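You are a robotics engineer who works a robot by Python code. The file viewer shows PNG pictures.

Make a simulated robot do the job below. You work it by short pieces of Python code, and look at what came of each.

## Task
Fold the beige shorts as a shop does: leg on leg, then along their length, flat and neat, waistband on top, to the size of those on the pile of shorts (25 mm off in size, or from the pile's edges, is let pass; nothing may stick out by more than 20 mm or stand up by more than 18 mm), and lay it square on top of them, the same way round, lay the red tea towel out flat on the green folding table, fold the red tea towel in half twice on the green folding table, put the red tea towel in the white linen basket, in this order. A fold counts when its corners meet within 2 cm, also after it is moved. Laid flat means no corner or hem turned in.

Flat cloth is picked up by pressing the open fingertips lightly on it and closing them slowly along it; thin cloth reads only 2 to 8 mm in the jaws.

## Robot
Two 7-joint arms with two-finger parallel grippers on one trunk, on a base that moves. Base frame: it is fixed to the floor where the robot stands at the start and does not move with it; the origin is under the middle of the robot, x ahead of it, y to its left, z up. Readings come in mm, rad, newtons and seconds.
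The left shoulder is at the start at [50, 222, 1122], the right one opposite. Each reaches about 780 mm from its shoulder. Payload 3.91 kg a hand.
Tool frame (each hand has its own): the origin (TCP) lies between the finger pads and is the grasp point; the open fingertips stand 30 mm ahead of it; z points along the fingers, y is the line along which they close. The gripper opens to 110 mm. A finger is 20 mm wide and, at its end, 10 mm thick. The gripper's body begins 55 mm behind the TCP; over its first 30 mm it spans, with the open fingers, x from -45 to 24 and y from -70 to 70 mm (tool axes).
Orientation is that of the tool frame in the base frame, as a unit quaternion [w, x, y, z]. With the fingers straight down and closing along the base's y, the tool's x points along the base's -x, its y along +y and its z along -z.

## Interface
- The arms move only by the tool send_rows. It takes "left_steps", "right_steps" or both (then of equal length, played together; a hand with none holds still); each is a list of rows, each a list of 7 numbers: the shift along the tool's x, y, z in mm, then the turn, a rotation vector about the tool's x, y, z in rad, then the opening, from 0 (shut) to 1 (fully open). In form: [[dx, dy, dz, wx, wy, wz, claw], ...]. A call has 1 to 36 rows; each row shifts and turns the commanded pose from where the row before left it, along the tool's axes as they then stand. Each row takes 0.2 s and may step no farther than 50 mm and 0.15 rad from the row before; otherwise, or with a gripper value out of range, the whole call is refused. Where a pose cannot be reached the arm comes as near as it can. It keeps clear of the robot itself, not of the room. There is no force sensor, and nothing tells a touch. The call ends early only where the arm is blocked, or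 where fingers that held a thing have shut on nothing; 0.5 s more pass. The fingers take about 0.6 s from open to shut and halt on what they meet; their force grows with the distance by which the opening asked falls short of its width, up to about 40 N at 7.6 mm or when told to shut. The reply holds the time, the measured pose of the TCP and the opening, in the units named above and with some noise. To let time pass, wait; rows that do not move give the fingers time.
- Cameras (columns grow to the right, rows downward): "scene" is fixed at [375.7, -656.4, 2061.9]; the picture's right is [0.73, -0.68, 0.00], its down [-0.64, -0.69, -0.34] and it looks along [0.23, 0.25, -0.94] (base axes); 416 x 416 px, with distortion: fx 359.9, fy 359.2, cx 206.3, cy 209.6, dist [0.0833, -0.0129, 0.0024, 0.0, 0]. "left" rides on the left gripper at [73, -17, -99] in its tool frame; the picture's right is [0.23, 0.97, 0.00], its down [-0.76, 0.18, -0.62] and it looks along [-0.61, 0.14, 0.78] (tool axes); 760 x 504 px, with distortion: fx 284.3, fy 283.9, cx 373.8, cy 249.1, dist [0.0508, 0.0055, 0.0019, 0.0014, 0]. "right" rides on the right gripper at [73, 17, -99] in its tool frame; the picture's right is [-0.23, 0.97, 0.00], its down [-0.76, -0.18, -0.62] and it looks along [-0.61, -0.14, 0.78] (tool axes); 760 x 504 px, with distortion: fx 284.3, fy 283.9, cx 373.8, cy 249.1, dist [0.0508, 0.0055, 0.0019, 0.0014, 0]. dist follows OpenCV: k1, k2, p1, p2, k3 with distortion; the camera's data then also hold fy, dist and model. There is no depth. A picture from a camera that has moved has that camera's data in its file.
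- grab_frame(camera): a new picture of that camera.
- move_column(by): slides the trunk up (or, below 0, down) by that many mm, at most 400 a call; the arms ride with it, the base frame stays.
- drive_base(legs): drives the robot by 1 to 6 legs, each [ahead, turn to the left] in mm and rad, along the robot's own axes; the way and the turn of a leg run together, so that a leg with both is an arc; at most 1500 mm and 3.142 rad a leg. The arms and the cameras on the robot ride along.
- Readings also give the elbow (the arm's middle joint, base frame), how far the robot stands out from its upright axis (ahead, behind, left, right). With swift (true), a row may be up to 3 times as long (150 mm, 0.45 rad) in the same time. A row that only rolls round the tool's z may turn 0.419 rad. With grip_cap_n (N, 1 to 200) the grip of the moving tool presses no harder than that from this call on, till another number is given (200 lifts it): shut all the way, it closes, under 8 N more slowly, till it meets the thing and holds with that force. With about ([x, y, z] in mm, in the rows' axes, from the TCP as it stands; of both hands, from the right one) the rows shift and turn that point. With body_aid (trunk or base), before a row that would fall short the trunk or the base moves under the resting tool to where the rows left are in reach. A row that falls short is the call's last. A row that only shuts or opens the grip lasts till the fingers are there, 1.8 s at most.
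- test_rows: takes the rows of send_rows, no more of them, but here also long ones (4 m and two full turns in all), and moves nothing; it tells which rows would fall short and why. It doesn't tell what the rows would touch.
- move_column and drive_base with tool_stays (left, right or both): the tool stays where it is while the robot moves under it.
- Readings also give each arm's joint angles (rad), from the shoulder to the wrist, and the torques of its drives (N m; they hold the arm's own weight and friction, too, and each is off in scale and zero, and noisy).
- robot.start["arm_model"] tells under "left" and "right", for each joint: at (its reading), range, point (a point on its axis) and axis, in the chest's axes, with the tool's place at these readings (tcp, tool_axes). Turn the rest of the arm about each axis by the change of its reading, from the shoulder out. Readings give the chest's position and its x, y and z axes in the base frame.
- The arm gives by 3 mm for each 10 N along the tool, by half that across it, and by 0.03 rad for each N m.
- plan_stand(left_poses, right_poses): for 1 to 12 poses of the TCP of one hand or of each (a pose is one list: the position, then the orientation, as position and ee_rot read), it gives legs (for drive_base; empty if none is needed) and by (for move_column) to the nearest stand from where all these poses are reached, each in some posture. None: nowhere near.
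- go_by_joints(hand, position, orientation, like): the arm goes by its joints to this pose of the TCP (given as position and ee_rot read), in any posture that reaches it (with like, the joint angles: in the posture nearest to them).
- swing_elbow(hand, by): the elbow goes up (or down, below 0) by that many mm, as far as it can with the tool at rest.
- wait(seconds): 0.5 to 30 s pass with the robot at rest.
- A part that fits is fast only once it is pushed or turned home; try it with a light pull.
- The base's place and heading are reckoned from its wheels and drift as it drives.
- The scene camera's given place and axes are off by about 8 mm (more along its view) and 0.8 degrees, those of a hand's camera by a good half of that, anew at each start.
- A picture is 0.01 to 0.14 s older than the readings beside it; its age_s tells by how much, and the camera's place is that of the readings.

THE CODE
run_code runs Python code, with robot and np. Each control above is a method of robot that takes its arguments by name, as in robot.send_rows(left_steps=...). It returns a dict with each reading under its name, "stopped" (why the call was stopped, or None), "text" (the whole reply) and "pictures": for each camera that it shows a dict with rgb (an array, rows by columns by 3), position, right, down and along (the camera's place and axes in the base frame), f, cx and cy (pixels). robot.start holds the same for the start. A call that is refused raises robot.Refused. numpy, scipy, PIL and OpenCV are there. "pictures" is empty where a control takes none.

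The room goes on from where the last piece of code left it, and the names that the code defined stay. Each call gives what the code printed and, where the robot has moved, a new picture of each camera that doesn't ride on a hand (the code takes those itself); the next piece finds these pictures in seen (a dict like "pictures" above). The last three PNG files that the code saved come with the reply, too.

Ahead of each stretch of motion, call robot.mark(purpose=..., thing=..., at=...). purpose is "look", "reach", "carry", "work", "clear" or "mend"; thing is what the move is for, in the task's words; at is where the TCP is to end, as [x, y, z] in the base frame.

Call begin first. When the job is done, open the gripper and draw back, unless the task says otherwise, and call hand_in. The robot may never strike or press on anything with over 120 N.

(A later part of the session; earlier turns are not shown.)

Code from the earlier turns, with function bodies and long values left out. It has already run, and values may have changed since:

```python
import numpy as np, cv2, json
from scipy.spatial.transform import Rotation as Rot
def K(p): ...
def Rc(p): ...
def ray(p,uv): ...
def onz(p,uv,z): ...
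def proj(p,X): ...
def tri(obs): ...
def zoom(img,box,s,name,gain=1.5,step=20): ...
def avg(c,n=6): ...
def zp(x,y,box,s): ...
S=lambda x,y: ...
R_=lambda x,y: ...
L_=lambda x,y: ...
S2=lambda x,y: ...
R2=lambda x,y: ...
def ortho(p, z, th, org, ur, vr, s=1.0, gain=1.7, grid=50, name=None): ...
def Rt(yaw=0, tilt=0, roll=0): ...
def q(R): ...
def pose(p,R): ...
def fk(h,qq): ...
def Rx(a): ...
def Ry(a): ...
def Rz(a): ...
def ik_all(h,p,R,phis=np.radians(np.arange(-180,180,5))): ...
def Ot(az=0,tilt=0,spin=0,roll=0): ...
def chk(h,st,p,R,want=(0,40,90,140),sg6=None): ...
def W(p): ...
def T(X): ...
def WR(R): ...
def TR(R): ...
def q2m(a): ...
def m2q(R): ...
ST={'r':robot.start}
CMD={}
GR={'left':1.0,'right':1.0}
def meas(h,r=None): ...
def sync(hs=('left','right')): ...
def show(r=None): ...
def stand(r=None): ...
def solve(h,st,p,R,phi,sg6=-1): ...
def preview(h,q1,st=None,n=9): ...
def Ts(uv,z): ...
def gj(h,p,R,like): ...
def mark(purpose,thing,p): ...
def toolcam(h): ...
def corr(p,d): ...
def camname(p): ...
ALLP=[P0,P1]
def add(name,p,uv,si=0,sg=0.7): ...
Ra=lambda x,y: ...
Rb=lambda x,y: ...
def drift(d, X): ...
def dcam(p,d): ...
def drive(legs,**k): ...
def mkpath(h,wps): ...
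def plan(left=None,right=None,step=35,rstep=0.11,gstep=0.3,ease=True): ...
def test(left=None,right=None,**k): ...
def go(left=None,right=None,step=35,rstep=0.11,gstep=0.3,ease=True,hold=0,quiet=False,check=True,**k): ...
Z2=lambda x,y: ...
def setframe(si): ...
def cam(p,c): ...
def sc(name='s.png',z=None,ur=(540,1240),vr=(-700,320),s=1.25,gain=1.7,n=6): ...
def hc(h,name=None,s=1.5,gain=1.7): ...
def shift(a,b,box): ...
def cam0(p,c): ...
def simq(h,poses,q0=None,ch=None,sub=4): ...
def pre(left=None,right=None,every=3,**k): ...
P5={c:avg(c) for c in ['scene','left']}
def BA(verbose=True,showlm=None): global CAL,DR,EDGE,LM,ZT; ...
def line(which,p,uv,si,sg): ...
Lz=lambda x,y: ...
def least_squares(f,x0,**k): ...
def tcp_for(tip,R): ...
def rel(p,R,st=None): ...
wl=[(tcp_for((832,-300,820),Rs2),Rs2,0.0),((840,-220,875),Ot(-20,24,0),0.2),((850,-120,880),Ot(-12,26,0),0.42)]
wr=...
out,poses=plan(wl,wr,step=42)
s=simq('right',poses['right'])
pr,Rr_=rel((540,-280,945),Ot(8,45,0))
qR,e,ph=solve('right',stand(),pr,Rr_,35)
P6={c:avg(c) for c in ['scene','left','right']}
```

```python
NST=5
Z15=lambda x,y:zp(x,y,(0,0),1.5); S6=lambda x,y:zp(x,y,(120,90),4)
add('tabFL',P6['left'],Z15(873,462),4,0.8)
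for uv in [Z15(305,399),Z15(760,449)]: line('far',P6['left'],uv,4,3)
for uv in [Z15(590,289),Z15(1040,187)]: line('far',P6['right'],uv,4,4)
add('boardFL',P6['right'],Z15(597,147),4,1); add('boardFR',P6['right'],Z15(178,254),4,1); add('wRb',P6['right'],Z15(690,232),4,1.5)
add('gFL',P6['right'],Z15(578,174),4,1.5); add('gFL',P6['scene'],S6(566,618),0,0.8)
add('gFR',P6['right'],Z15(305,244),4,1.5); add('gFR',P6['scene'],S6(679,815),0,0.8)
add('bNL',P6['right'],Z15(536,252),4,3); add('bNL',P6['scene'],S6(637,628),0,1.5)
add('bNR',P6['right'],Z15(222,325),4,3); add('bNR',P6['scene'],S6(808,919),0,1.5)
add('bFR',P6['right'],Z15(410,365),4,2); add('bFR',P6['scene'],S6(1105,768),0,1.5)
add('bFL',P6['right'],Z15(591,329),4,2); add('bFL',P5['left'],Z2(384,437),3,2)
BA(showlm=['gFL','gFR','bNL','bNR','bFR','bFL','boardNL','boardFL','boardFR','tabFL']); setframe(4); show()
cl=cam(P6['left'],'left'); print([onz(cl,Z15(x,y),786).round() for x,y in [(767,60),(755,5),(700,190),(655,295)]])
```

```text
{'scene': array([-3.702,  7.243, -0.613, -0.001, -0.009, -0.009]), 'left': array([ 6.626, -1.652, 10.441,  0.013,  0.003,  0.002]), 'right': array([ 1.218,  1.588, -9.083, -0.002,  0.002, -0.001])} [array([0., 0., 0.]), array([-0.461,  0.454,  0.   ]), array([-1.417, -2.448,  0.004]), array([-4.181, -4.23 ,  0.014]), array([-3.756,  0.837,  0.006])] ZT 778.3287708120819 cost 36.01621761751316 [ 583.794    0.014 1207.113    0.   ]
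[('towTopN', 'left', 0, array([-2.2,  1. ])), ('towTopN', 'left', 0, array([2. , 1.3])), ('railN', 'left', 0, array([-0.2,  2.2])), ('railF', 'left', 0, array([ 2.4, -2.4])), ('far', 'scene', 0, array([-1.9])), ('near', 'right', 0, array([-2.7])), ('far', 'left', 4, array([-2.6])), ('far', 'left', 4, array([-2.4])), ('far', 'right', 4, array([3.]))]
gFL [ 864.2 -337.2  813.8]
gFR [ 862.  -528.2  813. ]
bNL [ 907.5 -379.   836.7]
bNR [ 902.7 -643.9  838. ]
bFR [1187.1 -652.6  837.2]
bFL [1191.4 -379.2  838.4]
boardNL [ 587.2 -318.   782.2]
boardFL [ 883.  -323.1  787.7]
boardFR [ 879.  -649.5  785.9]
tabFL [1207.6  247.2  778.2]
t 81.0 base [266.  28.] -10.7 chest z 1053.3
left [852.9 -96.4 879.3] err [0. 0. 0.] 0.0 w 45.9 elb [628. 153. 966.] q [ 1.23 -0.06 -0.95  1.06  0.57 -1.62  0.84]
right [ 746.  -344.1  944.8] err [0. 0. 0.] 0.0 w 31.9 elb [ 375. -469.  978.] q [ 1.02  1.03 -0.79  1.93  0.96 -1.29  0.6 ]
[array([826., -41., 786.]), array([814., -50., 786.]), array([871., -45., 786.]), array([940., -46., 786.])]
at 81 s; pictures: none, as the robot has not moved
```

```python
RLp=Ot(0,25,0,-5)
def pinch_rows(h,tip,R,w0,side,wend=8,n=5,keep=1.0):
    """close from w0 while the finger on 'side' (tool y sign) keeps its place"""
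    t0=tcp_for(tip,R); wps=[]
    for k in range(1,n+1):
        w=w0*(1-k/n); wps.append((t0+R[:,1]*side*keep*(w0-max(w,wend))/2,R,w/110))
    return wps
def goex(**hw):
    """one row per waypoint"""
    rows={}
    for h,wps in hw.items():
        p0,R0=CMD[h]; rows[h+'_steps']=[]
        for p,R,g in wps:
            p,R=W(p),WR(R); rows[h+'_steps'].append([float(x) for x in (*(R0.T@(p-p0)),*Rot.from_matrix(R0.T@R).as_rotvec(),g)]); p0,R0=p,R
    r=robot.send_rows(**rows); ST['r']=r
    for h,wps in hw.items(): CMD[h]=(W(wps[-1][0]),WR(wps[-1][1])); GR[h]=wps[-1][2]
    show(r); return r
tipL=np.array([850,-62,782.3])
wl=[(tcp_for(tipL+[0,0,25],RLp),RLp,52/110),(tcp_for(tipL,RLp),RLp,52/110)]
pre(left=wl,step=18)
mark('reach','beige shorts',wl[-1][0])
go(left=wl,step=18)
p=avg('left',2); zoom(p,(160,40,600,320),2.5,'l0.png',1.8,20)
mark('work','beige shorts',wl[-1][0]+[0,-22,0])
w=pinch_rows('left',tipL,RLp,52,-1); goex(left=w+[w[-1]]*2)
p=avg('left',2); zoom(p,(160,40,600,320),2.5,'l.png',1.8,20); hc('right');
```

```text
l 0 tcp [851. -87. 874.] wr [ 769.  -73. 1045.] elb [628. 163. 958.] [ 1.2  -0.03 -0.94  1.12  0.57 -1.63  0.87] 0
l 3 tcp [846. -59. 837.] wr [ 766.  -44. 1009.] elb [621. 191. 925.] [ 1.08  0.06 -0.92  1.24  0.53 -1.62  1.03] 0
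l 5 tcp [846. -59. 813.] wr [766. -44. 985.] elb [616. 192. 915.] [ 1.05  0.06 -0.94  1.22  0.51 -1.57  1.03] 0
6 rows: every row is in reach
6 rows
t 82.5 base [266.  28.] -10.7 chest z 1053.4
left [845.8 -59.  813.9] err [-0.2  0.2  0.5] 0.3 w 52.0 elb [615. 192. 913.] q [ 1.04  0.06 -0.93  1.23  0.5  -1.57  1.03]
right [ 746.  -344.   944.9] err [-0.   0.1  0.1] 0.0 w 31.9 elb [ 375. -469.  978.] q [ 1.02  1.03 -0.79  1.93  0.96 -1.29  0.6 ]
t 84.2 base [266.  28.] -10.7 chest z 1053.3
left [845.8 -80.9 816.2] err [-0.1  0.3  0.9] 0.4 w 7.9 elb [614. 171. 921.] q [ 1.07 -0.01 -0.94  1.14  0.48 -1.55  1.03]
right [ 746.  -343.9  944.9] err [-0.1  0.2  0.1] 0.0 w 31.9 elb [ 375. -469.  978.] q [ 1.02  1.03 -0.79  1.93  0.96 -1.29  0.6 ]
at 84 s; pictures: scene, l0.png, l.png, r.png
```

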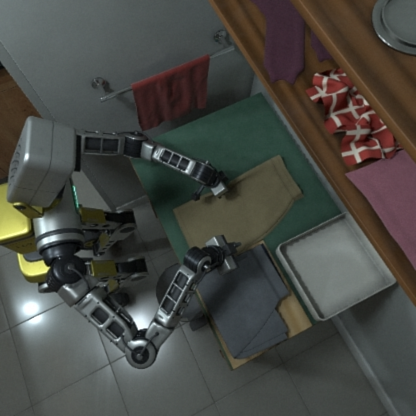

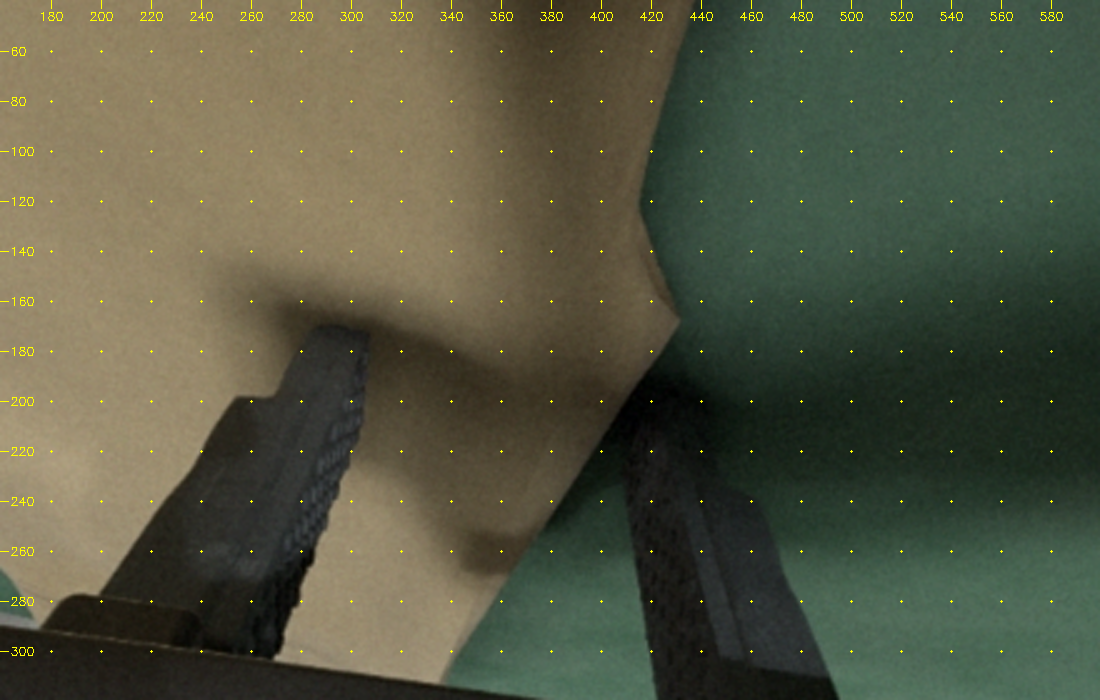

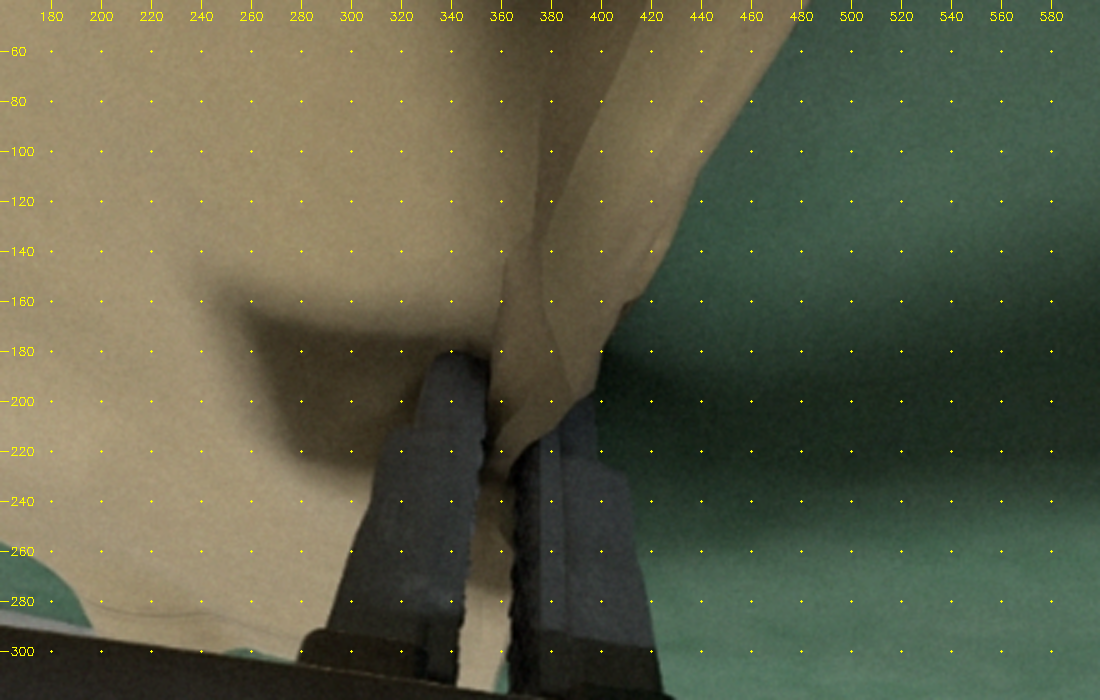

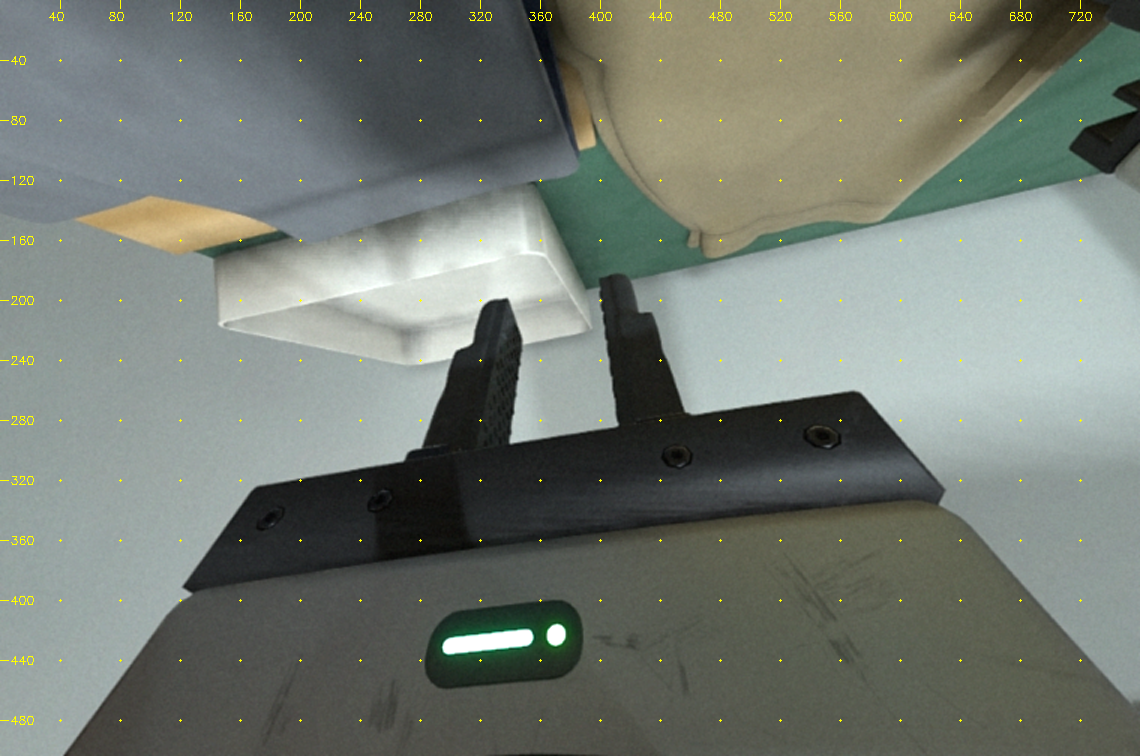

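```python
RL2=Ot(0,25,0,-30)
tl=lambda tip,R:np.array(tip,float)-R@np.array([9.5,0,30.])
wl=[(tl((850,-80,797),Ot(0,25,0,-12)),Ot(0,25,0,-12),0),(tl((846,-45,806),RL2),RL2,0)]
pre(left=wl,step=12)
mark('work','beige shorts',wl[-1][0])
go(left=wl,step=12)
hc('left'); hc('right'); sc(ur=(560,1240),vr=(-680,200),s=1.4);
```

```text
l 0 tcp [846. -78. 822.] wr [766. -54. 993.] elb [614. 180. 917.] [ 1.05  0.02 -0.91  1.19  0.5  -1.54  1.04] 0
l 3 tcp [844. -50. 832.] wr [764.  18. 991.] elb [602. 232. 886.] [ 0.92  0.18 -0.76  1.43  0.61 -1.43  1.04] 0
l 5 tcp [842. -29. 833.] wr [762.  57. 982.] elb [590. 260. 870.] [ 0.84  0.26 -0.69  1.53  0.67 -1.36  1.03] 0
6 rows: every row is in reach
6 rows
t 85.8 base [266.  28.] -10.7 chest z 1052.8
left [841.1 -29.6 833.6] err [-0.9 -0.2  0.6] 0.5 w 3.9 elb [591. 262. 871.] q [ 0.84  0.27 -0.7   1.53  0.69 -1.35  1.03]
right [ 746.2 -344.3  944.7] err [ 0.2 -0.3 -0.1] 0.0 w 31.9 elb [ 375. -469.  978.] q [ 1.02  1.03 -0.79  1.93  0.96 -1.29  0.6 ]
at 86 s; pictures: scene, l.png, r.png, s.png
```

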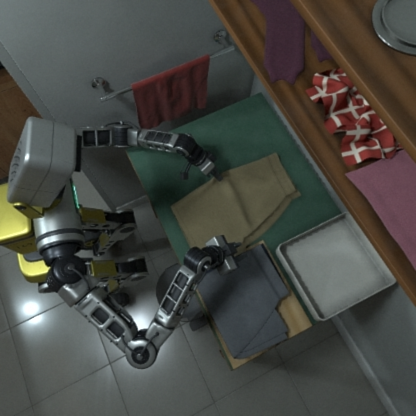

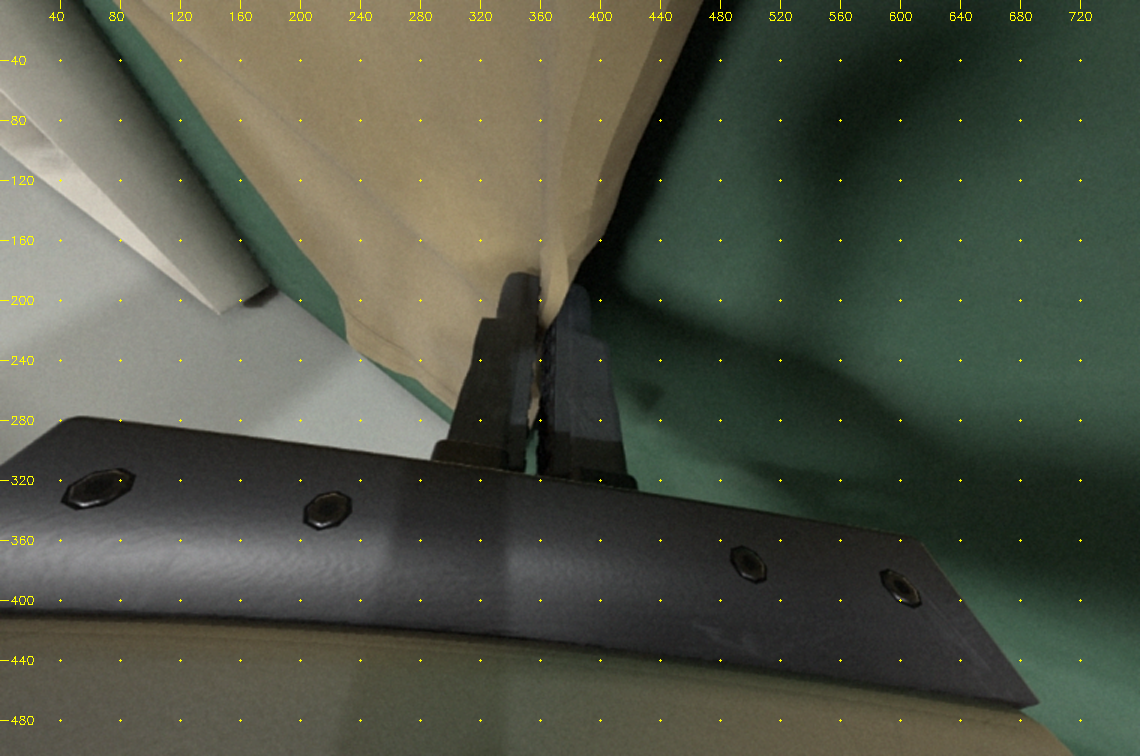

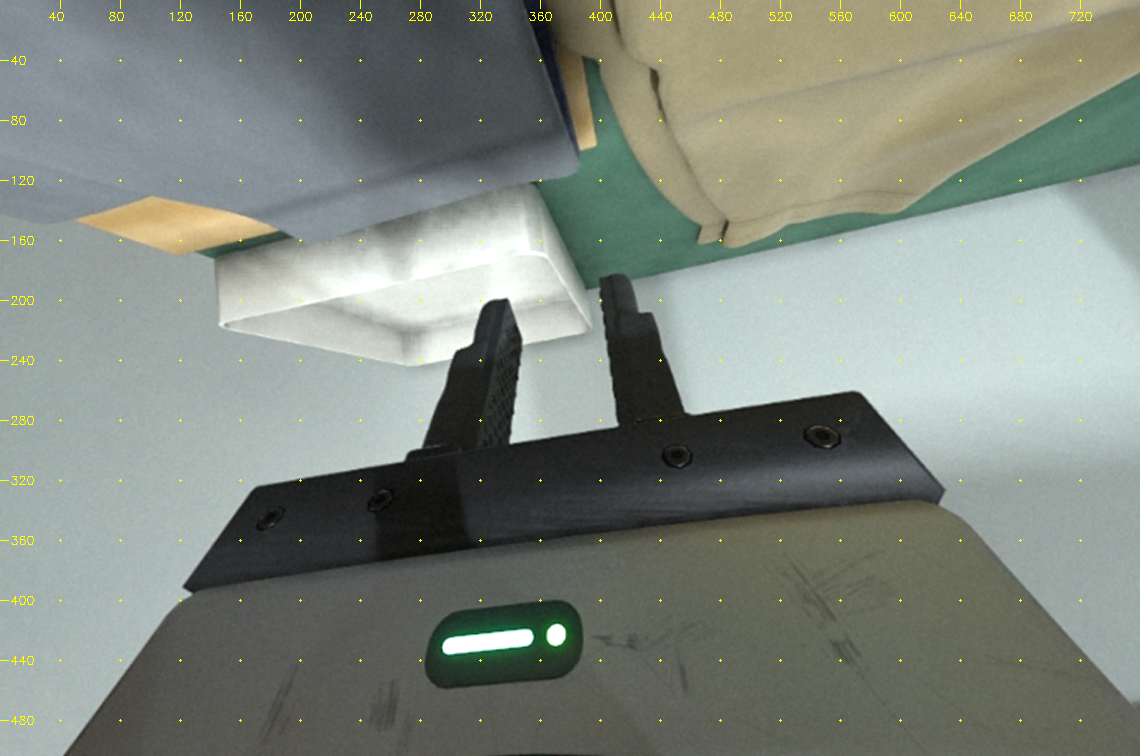

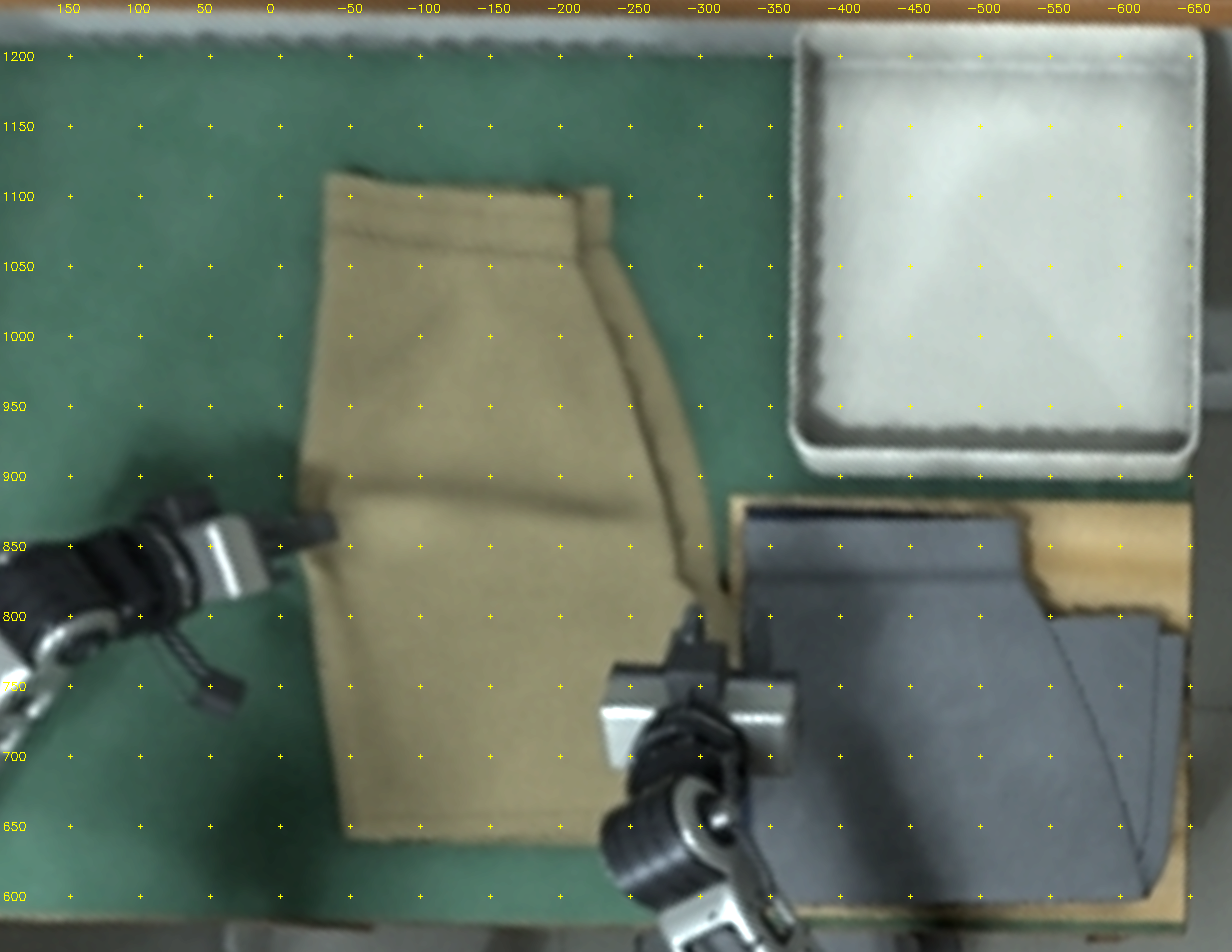

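```python
RL3=Ot(0,25,0,-8)
wl=[(tl((843,-22,796),RL3),RL3,0)]
wr=[((680,-335,900),Ot(5,25,0),0.0)]
pre(left=wl,right=wr,step=12,rstep=0.07)
mark('work','beige shorts',wl[-1][0])
go(right=wr,step=25,quiet=True); p=hc('right','r0.png')
go(left=wl,step=6,rstep=0.07)
print(ST['r']['left_joint torques'])
hc('right'); sc(ur=(560,1240),vr=(-680,200),s=1.4);
```

```text
l 0 tcp [842. -28. 833.] wr [761.  53. 984.] elb [593. 260. 874.] [ 0.86  0.26 -0.71  1.52  0.67 -1.37  1.04] 0
l 3 tcp [840. -23. 830.] wr [760.  32. 993.] elb [604. 251. 887.] [ 0.92  0.24 -0.79  1.49  0.62 -1.49  1.04] 0
l 6 tcp [839. -18. 827.] wr [759.  10. 997.] elb [612. 239. 900.] [ 0.98  0.21 -0.86  1.44  0.57 -1.6   1.03] 0
l 7 tcp [839. -18. 827.] wr [759.   6. 997.] elb [613. 237. 902.] [ 0.99  0.21 -0.87  1.43  0.56 -1.61  1.03] 0
r 0 tcp [ 741. -343.  941.] wr [ 610. -338. 1079.] elb [ 373. -470.  979.] [ 1.02  1.03 -0.79  1.94  0.98 -1.3   0.59] 0
r 3 tcp [ 713. -339.  922.] wr [ 604. -341. 1078.] elb [ 366. -474.  983.] [ 1.02  1.07 -0.8   1.96  1.11 -1.4   0.53] 0
r 6 tcp [ 684. -336.  903.] wr [ 600. -342. 1073.] elb [ 360. -476.  985.] [ 1.02  1.09 -0.82  1.97  1.21 -1.49  0.48] 0
r 7 tcp [ 680. -335.  900.] wr [ 600. -342. 1072.] elb [ 360. -476.  985.] [ 1.01  1.09 -0.82  1.97  1.23 -1.5   0.47] 0
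8 rows: every row is in reach
7 rows
t 89.4 base [266.  28.] -10.7 chest z 1052.8
left [838.6 -18.4 827.1] err [-0.3 -0.8  0.2] 0.4 w 3.9 elb [612. 236. 901.] q [ 0.99  0.2  -0.87  1.43  0.56 -1.61  1.02]
right [ 680.  -334.8  899.9] err [ 0.   0.2 -0.1] 0.3 w 0.0 elb [ 360. -476.  984.] q [ 1.01  1.09 -0.81  1.98  1.22 -1.5   0.48]
[14.56, -0.51, 5.39, 4.06, -1.13, -0.39, -0.23]
at 89 s; pictures: scene, r0.png, r.png, s.png
```

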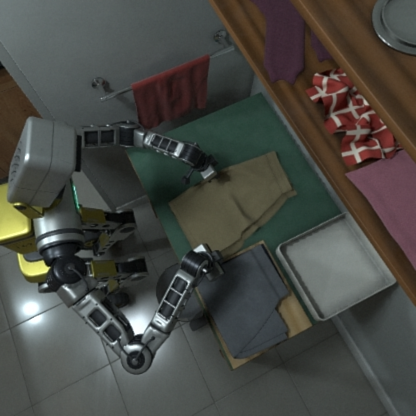

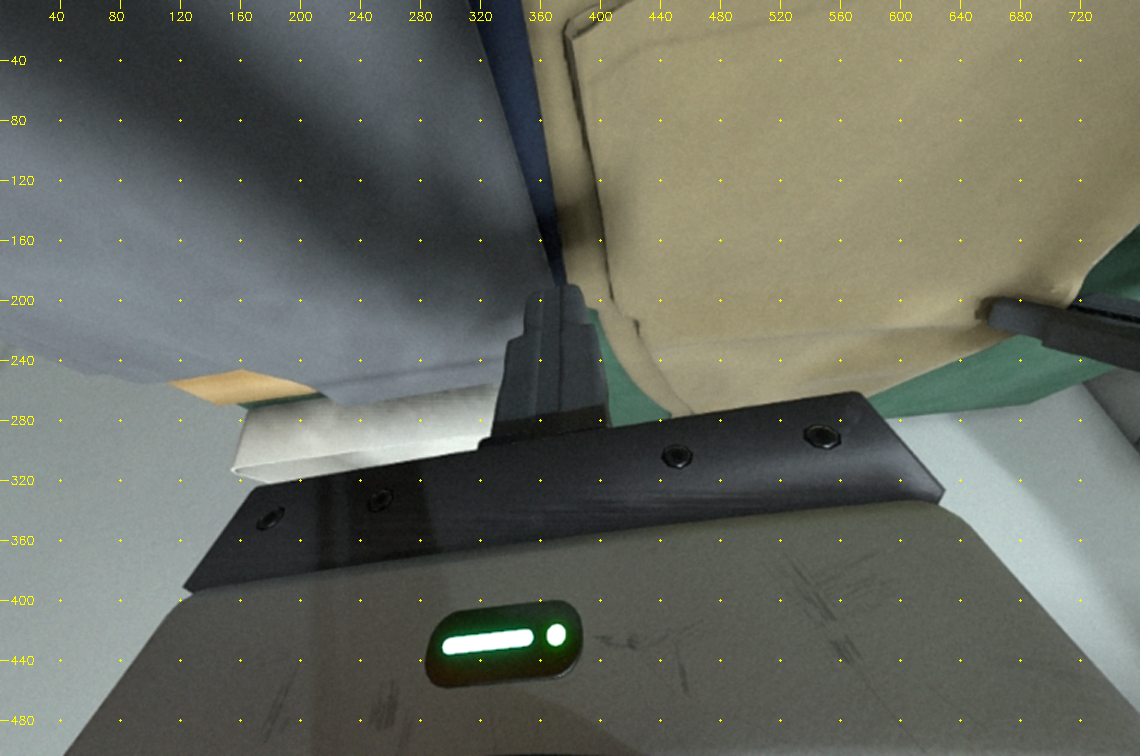

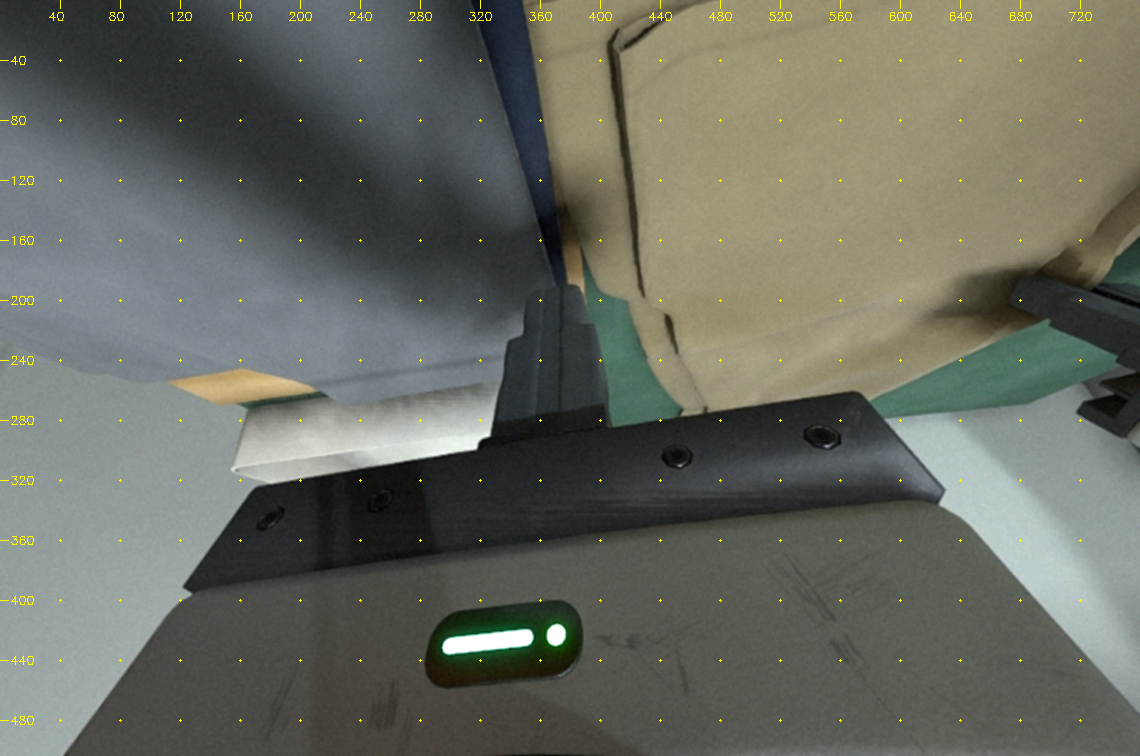

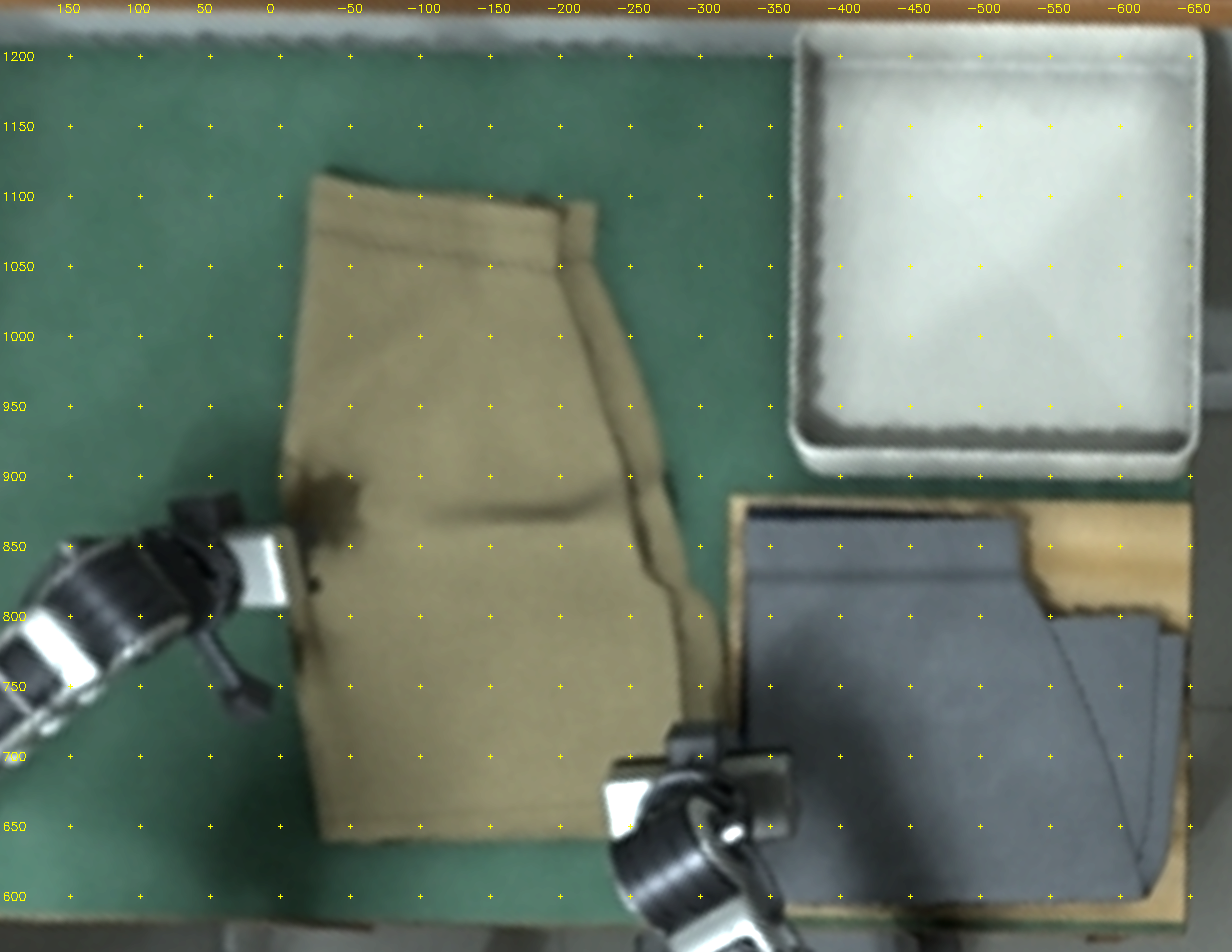

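```python
c=cam(avg('right',3),'right'); ortho(c,785,0,(0,0),(600,960),(-400,40),2.6,1.6,50,'o.png');
```

```text
at 89 s; pictures: o.png
```

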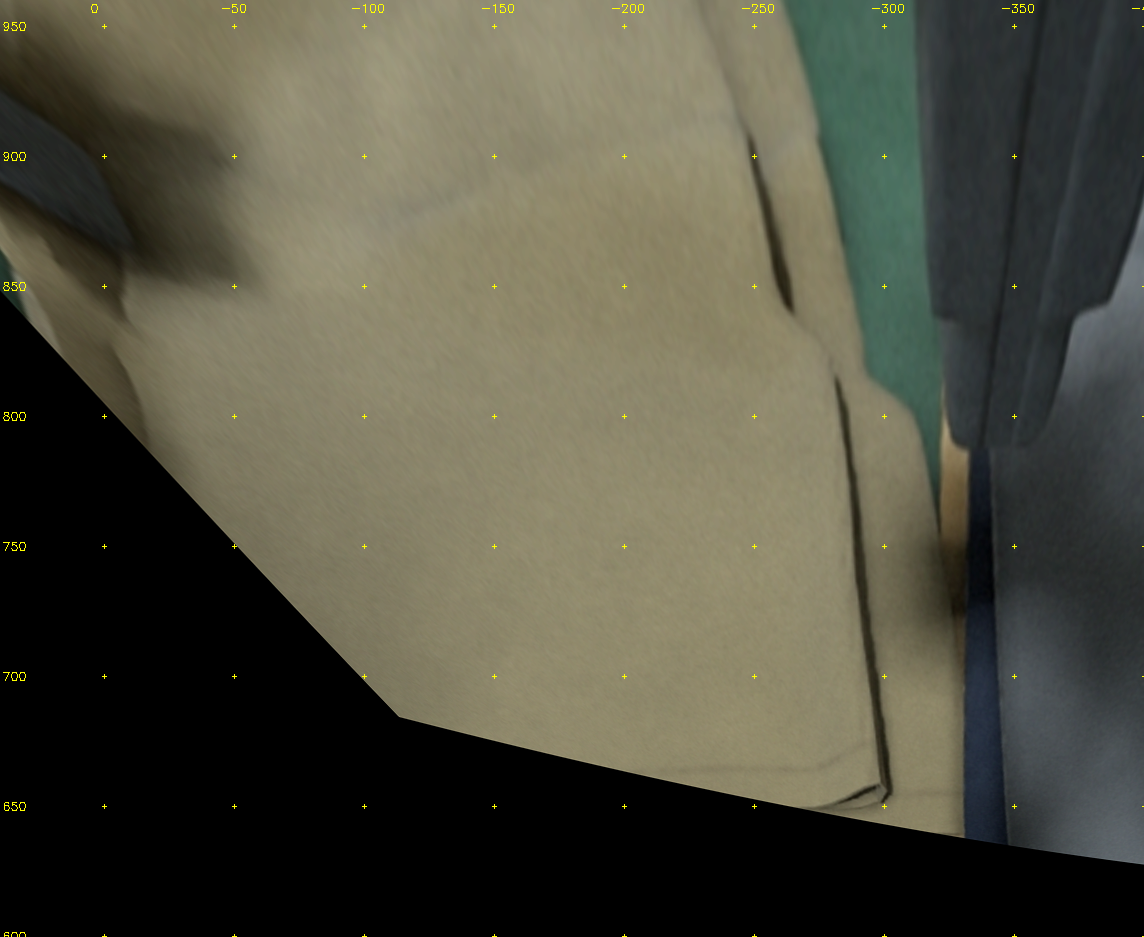

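```python
RRp=Ot(0,25,0)
mark('reach','beige shorts',tcp_for((740,-305,780.4),RRp))
go(right=[(tcp_for((735,-306,812),RRp),RRp,0),(tcp_for((740,-305,790),RRp),RRp,0)],step=28,quiet=True)
go(right=[(tcp_for((740,-305,780.4),RRp),RRp,0)],step=6)
mark('work','beige shorts',tcp_for((650,-268,780.4),RRp))
go(left=[(tl((836,-6,794),RL3),RL3,0)],right=[(tcp_for((733,-285,780.4),RRp),RRp,0)],step=7)
hc('right'); sc(ur=(500,1200),vr=(-680,200),s=1.4);
```

```text
3 rows
t 91.8 base [266.  28.] -10.7 chest z 1052.9
left [838.5 -18.3 827.3] err [-0.5 -0.7  0.4] 0.3 w 3.9 elb [612. 236. 901.] q [ 0.99  0.2  -0.87  1.43  0.56 -1.61  1.02]
right [ 735.8 -305.   813.8] err [-0.2  0.   2.2] 0.2 w 0.0 elb [ 405. -441.  939.] q [ 0.93  0.86 -0.94  1.77  0.97 -1.39  0.56]
5 rows
t 93.3 base [266.  28.] -10.7 chest z 1052.8
left [831.6  -3.1 825.7] err [-0.3 -1.4  0.8] 0.4 w 3.9 elb [609. 252. 895.] q [ 0.96  0.25 -0.85  1.5   0.57 -1.63  1.02]
right [ 729.9 -287.2  813.7] err [ 1.  -2.2  2.1] 0.5 w 0.0 elb [ 408. -438.  935.] q [ 0.92  0.84 -0.95  1.82  0.93 -1.41  0.62]
at 93 s; pictures: scene, r.png, s.png
```

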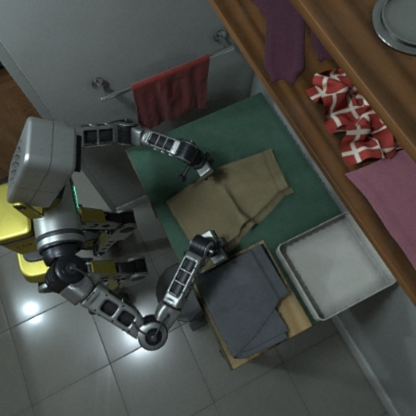

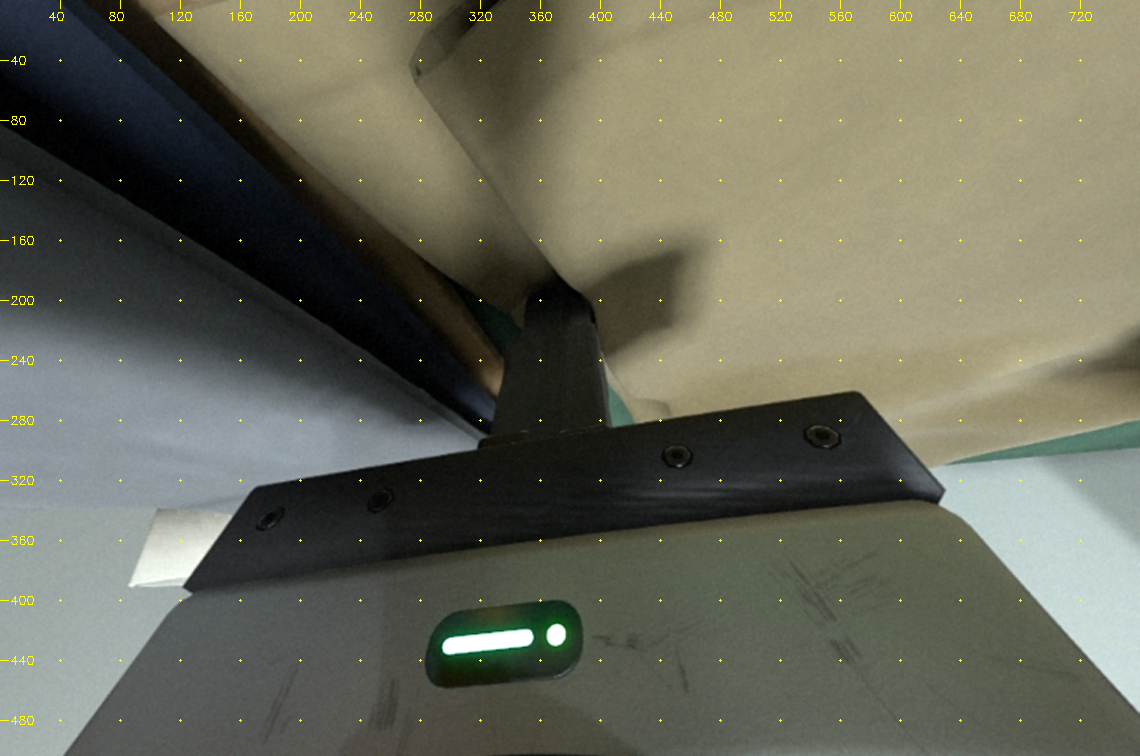

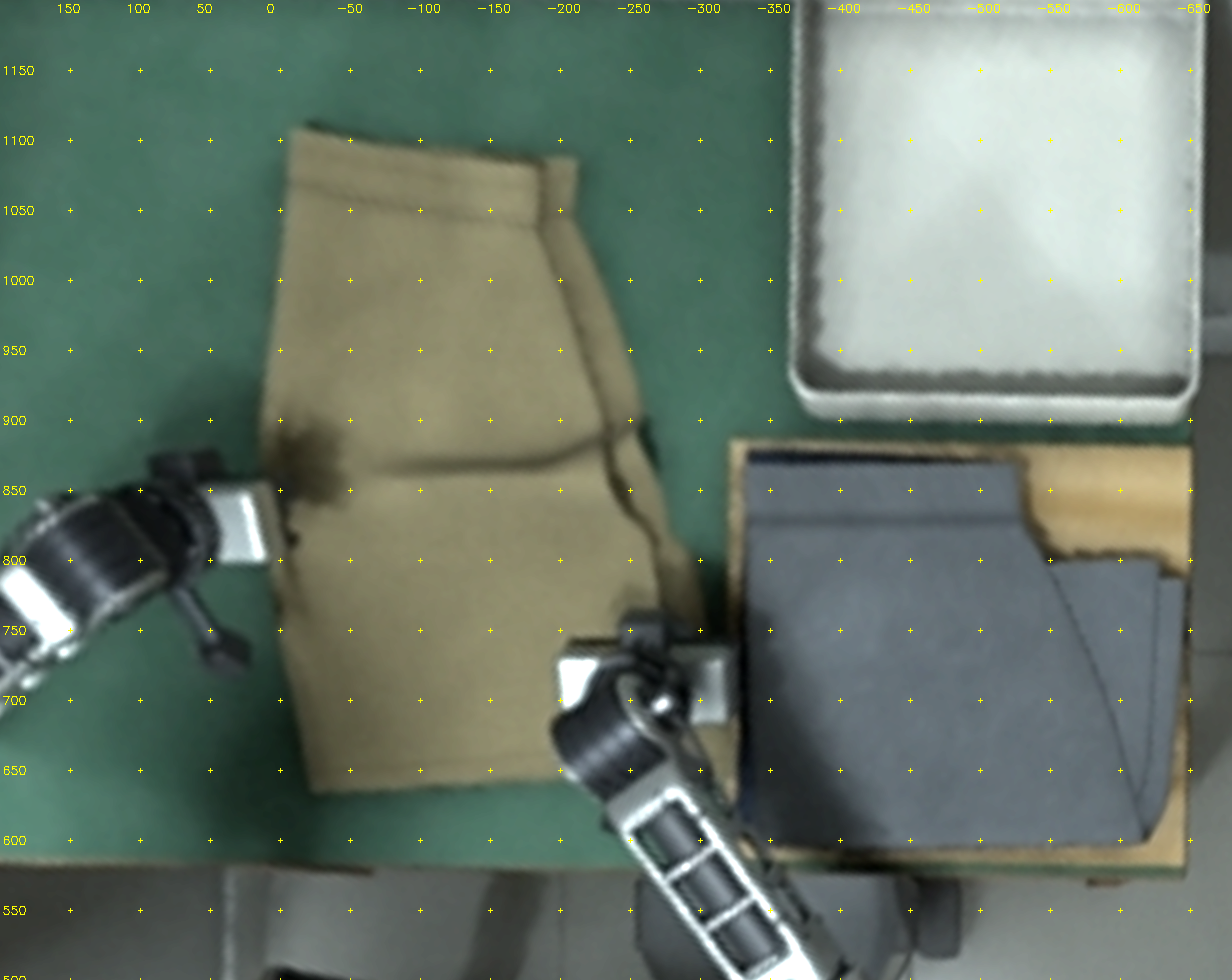

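```python
go(right=[(tcp_for((710,-278,781.2),RRp),RRp,0)],step=7)
hc('right'); sc(ur=(500,1200),vr=(-680,200),s=1.4);
```

```text
5 rows
t 94.8 base [266.  28.] -10.7 chest z 1054.0
left [831.9  -2.7 825.7] err [-0.  -1.   0.8] 0.4 w 3.9 elb [608. 252. 896.] q [ 0.96  0.25 -0.85  1.5   0.57 -1.63  1.02]
right [ 707.6 -278.3  813.8] err [ 1.7 -0.3  1.4] 0.5 w 0.0 elb [ 395. -446.  938.] q [ 0.9   0.89 -0.96  1.93  0.93 -1.41  0.69]
at 95 s; pictures: scene, r.png, s.png
```

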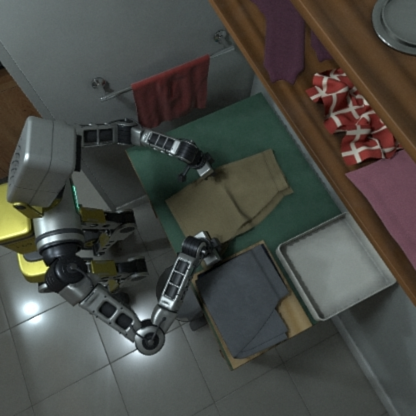

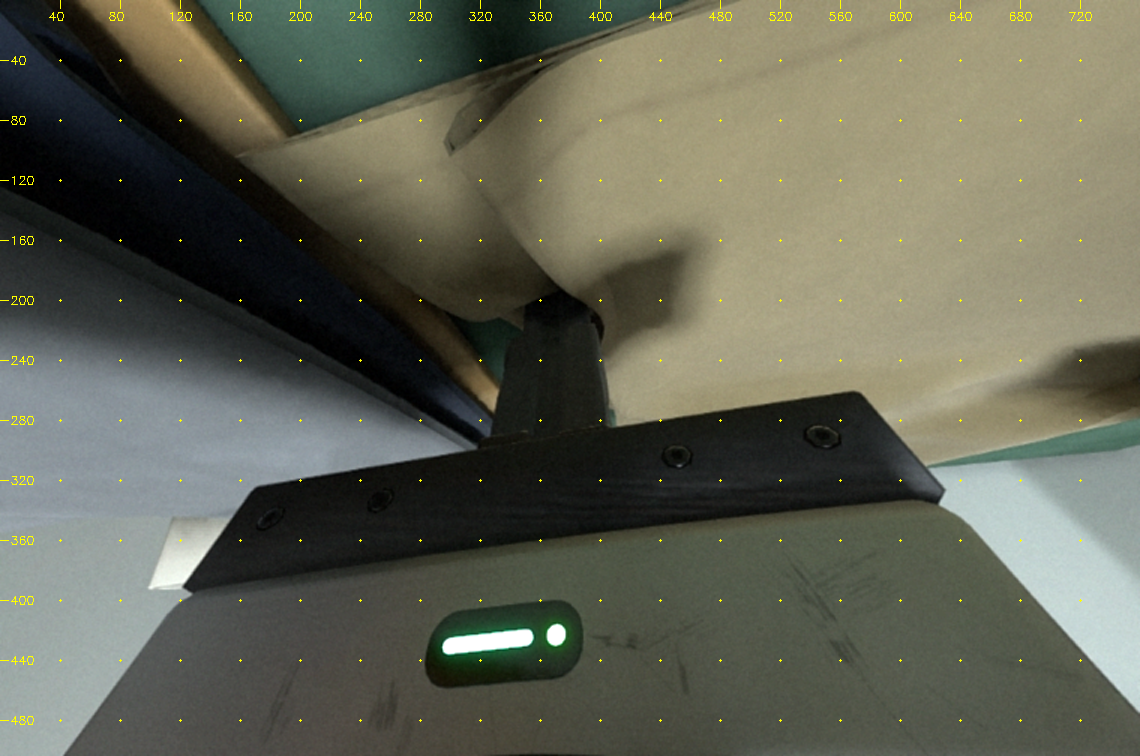

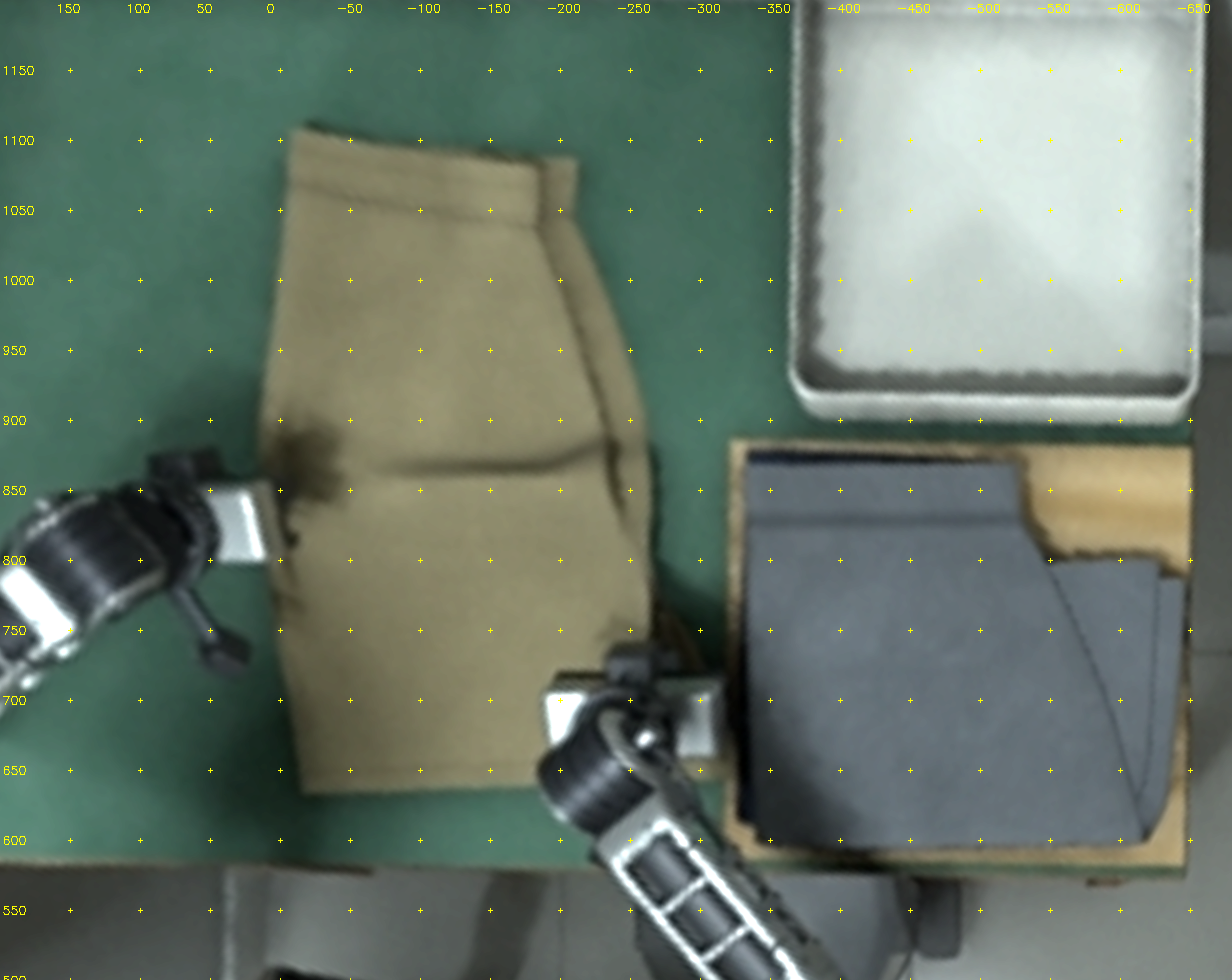

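```python
mark('mend','beige shorts',tcp_for((678,-283,781.2),RRp))
go(right=[(tcp_for((720,-292,783),RRp),RRp,0),(tcp_for((712,-300,806),RRp),RRp,0),(tcp_for((680,-306,804),RRp),RRp,0)],step=14,quiet=True)
hc('right','r0.png')
go(right=[(tcp_for((678,-306,781.2),RRp),RRp,0)],step=9,quiet=True)
go(right=[(tcp_for((680,-286,781.2),RRp),RRp,0)],step=7)
hc('right'); sc(ur=(500,1200),vr=(-680,200),s=1.4);
```

```text
4 rows
t 99.2 base [266.  28.] -10.7 chest z 1054.0
left [831.9  -2.4 825.9] err [-0.  -0.7  1. ] 0.3 w 3.9 elb [609. 252. 896.] q [ 0.96  0.25 -0.85  1.5   0.57 -1.63  1.02]
right [ 676.6 -287.7  813.8] err [ 0.6 -1.7  1.4] 0.3 w 0.0 elb [ 368. -459.  944.] q [ 0.84  0.98 -0.93  2.04  0.94 -1.41  0.71]
at 99 s; pictures: scene, r0.png, r.png, s.png
```

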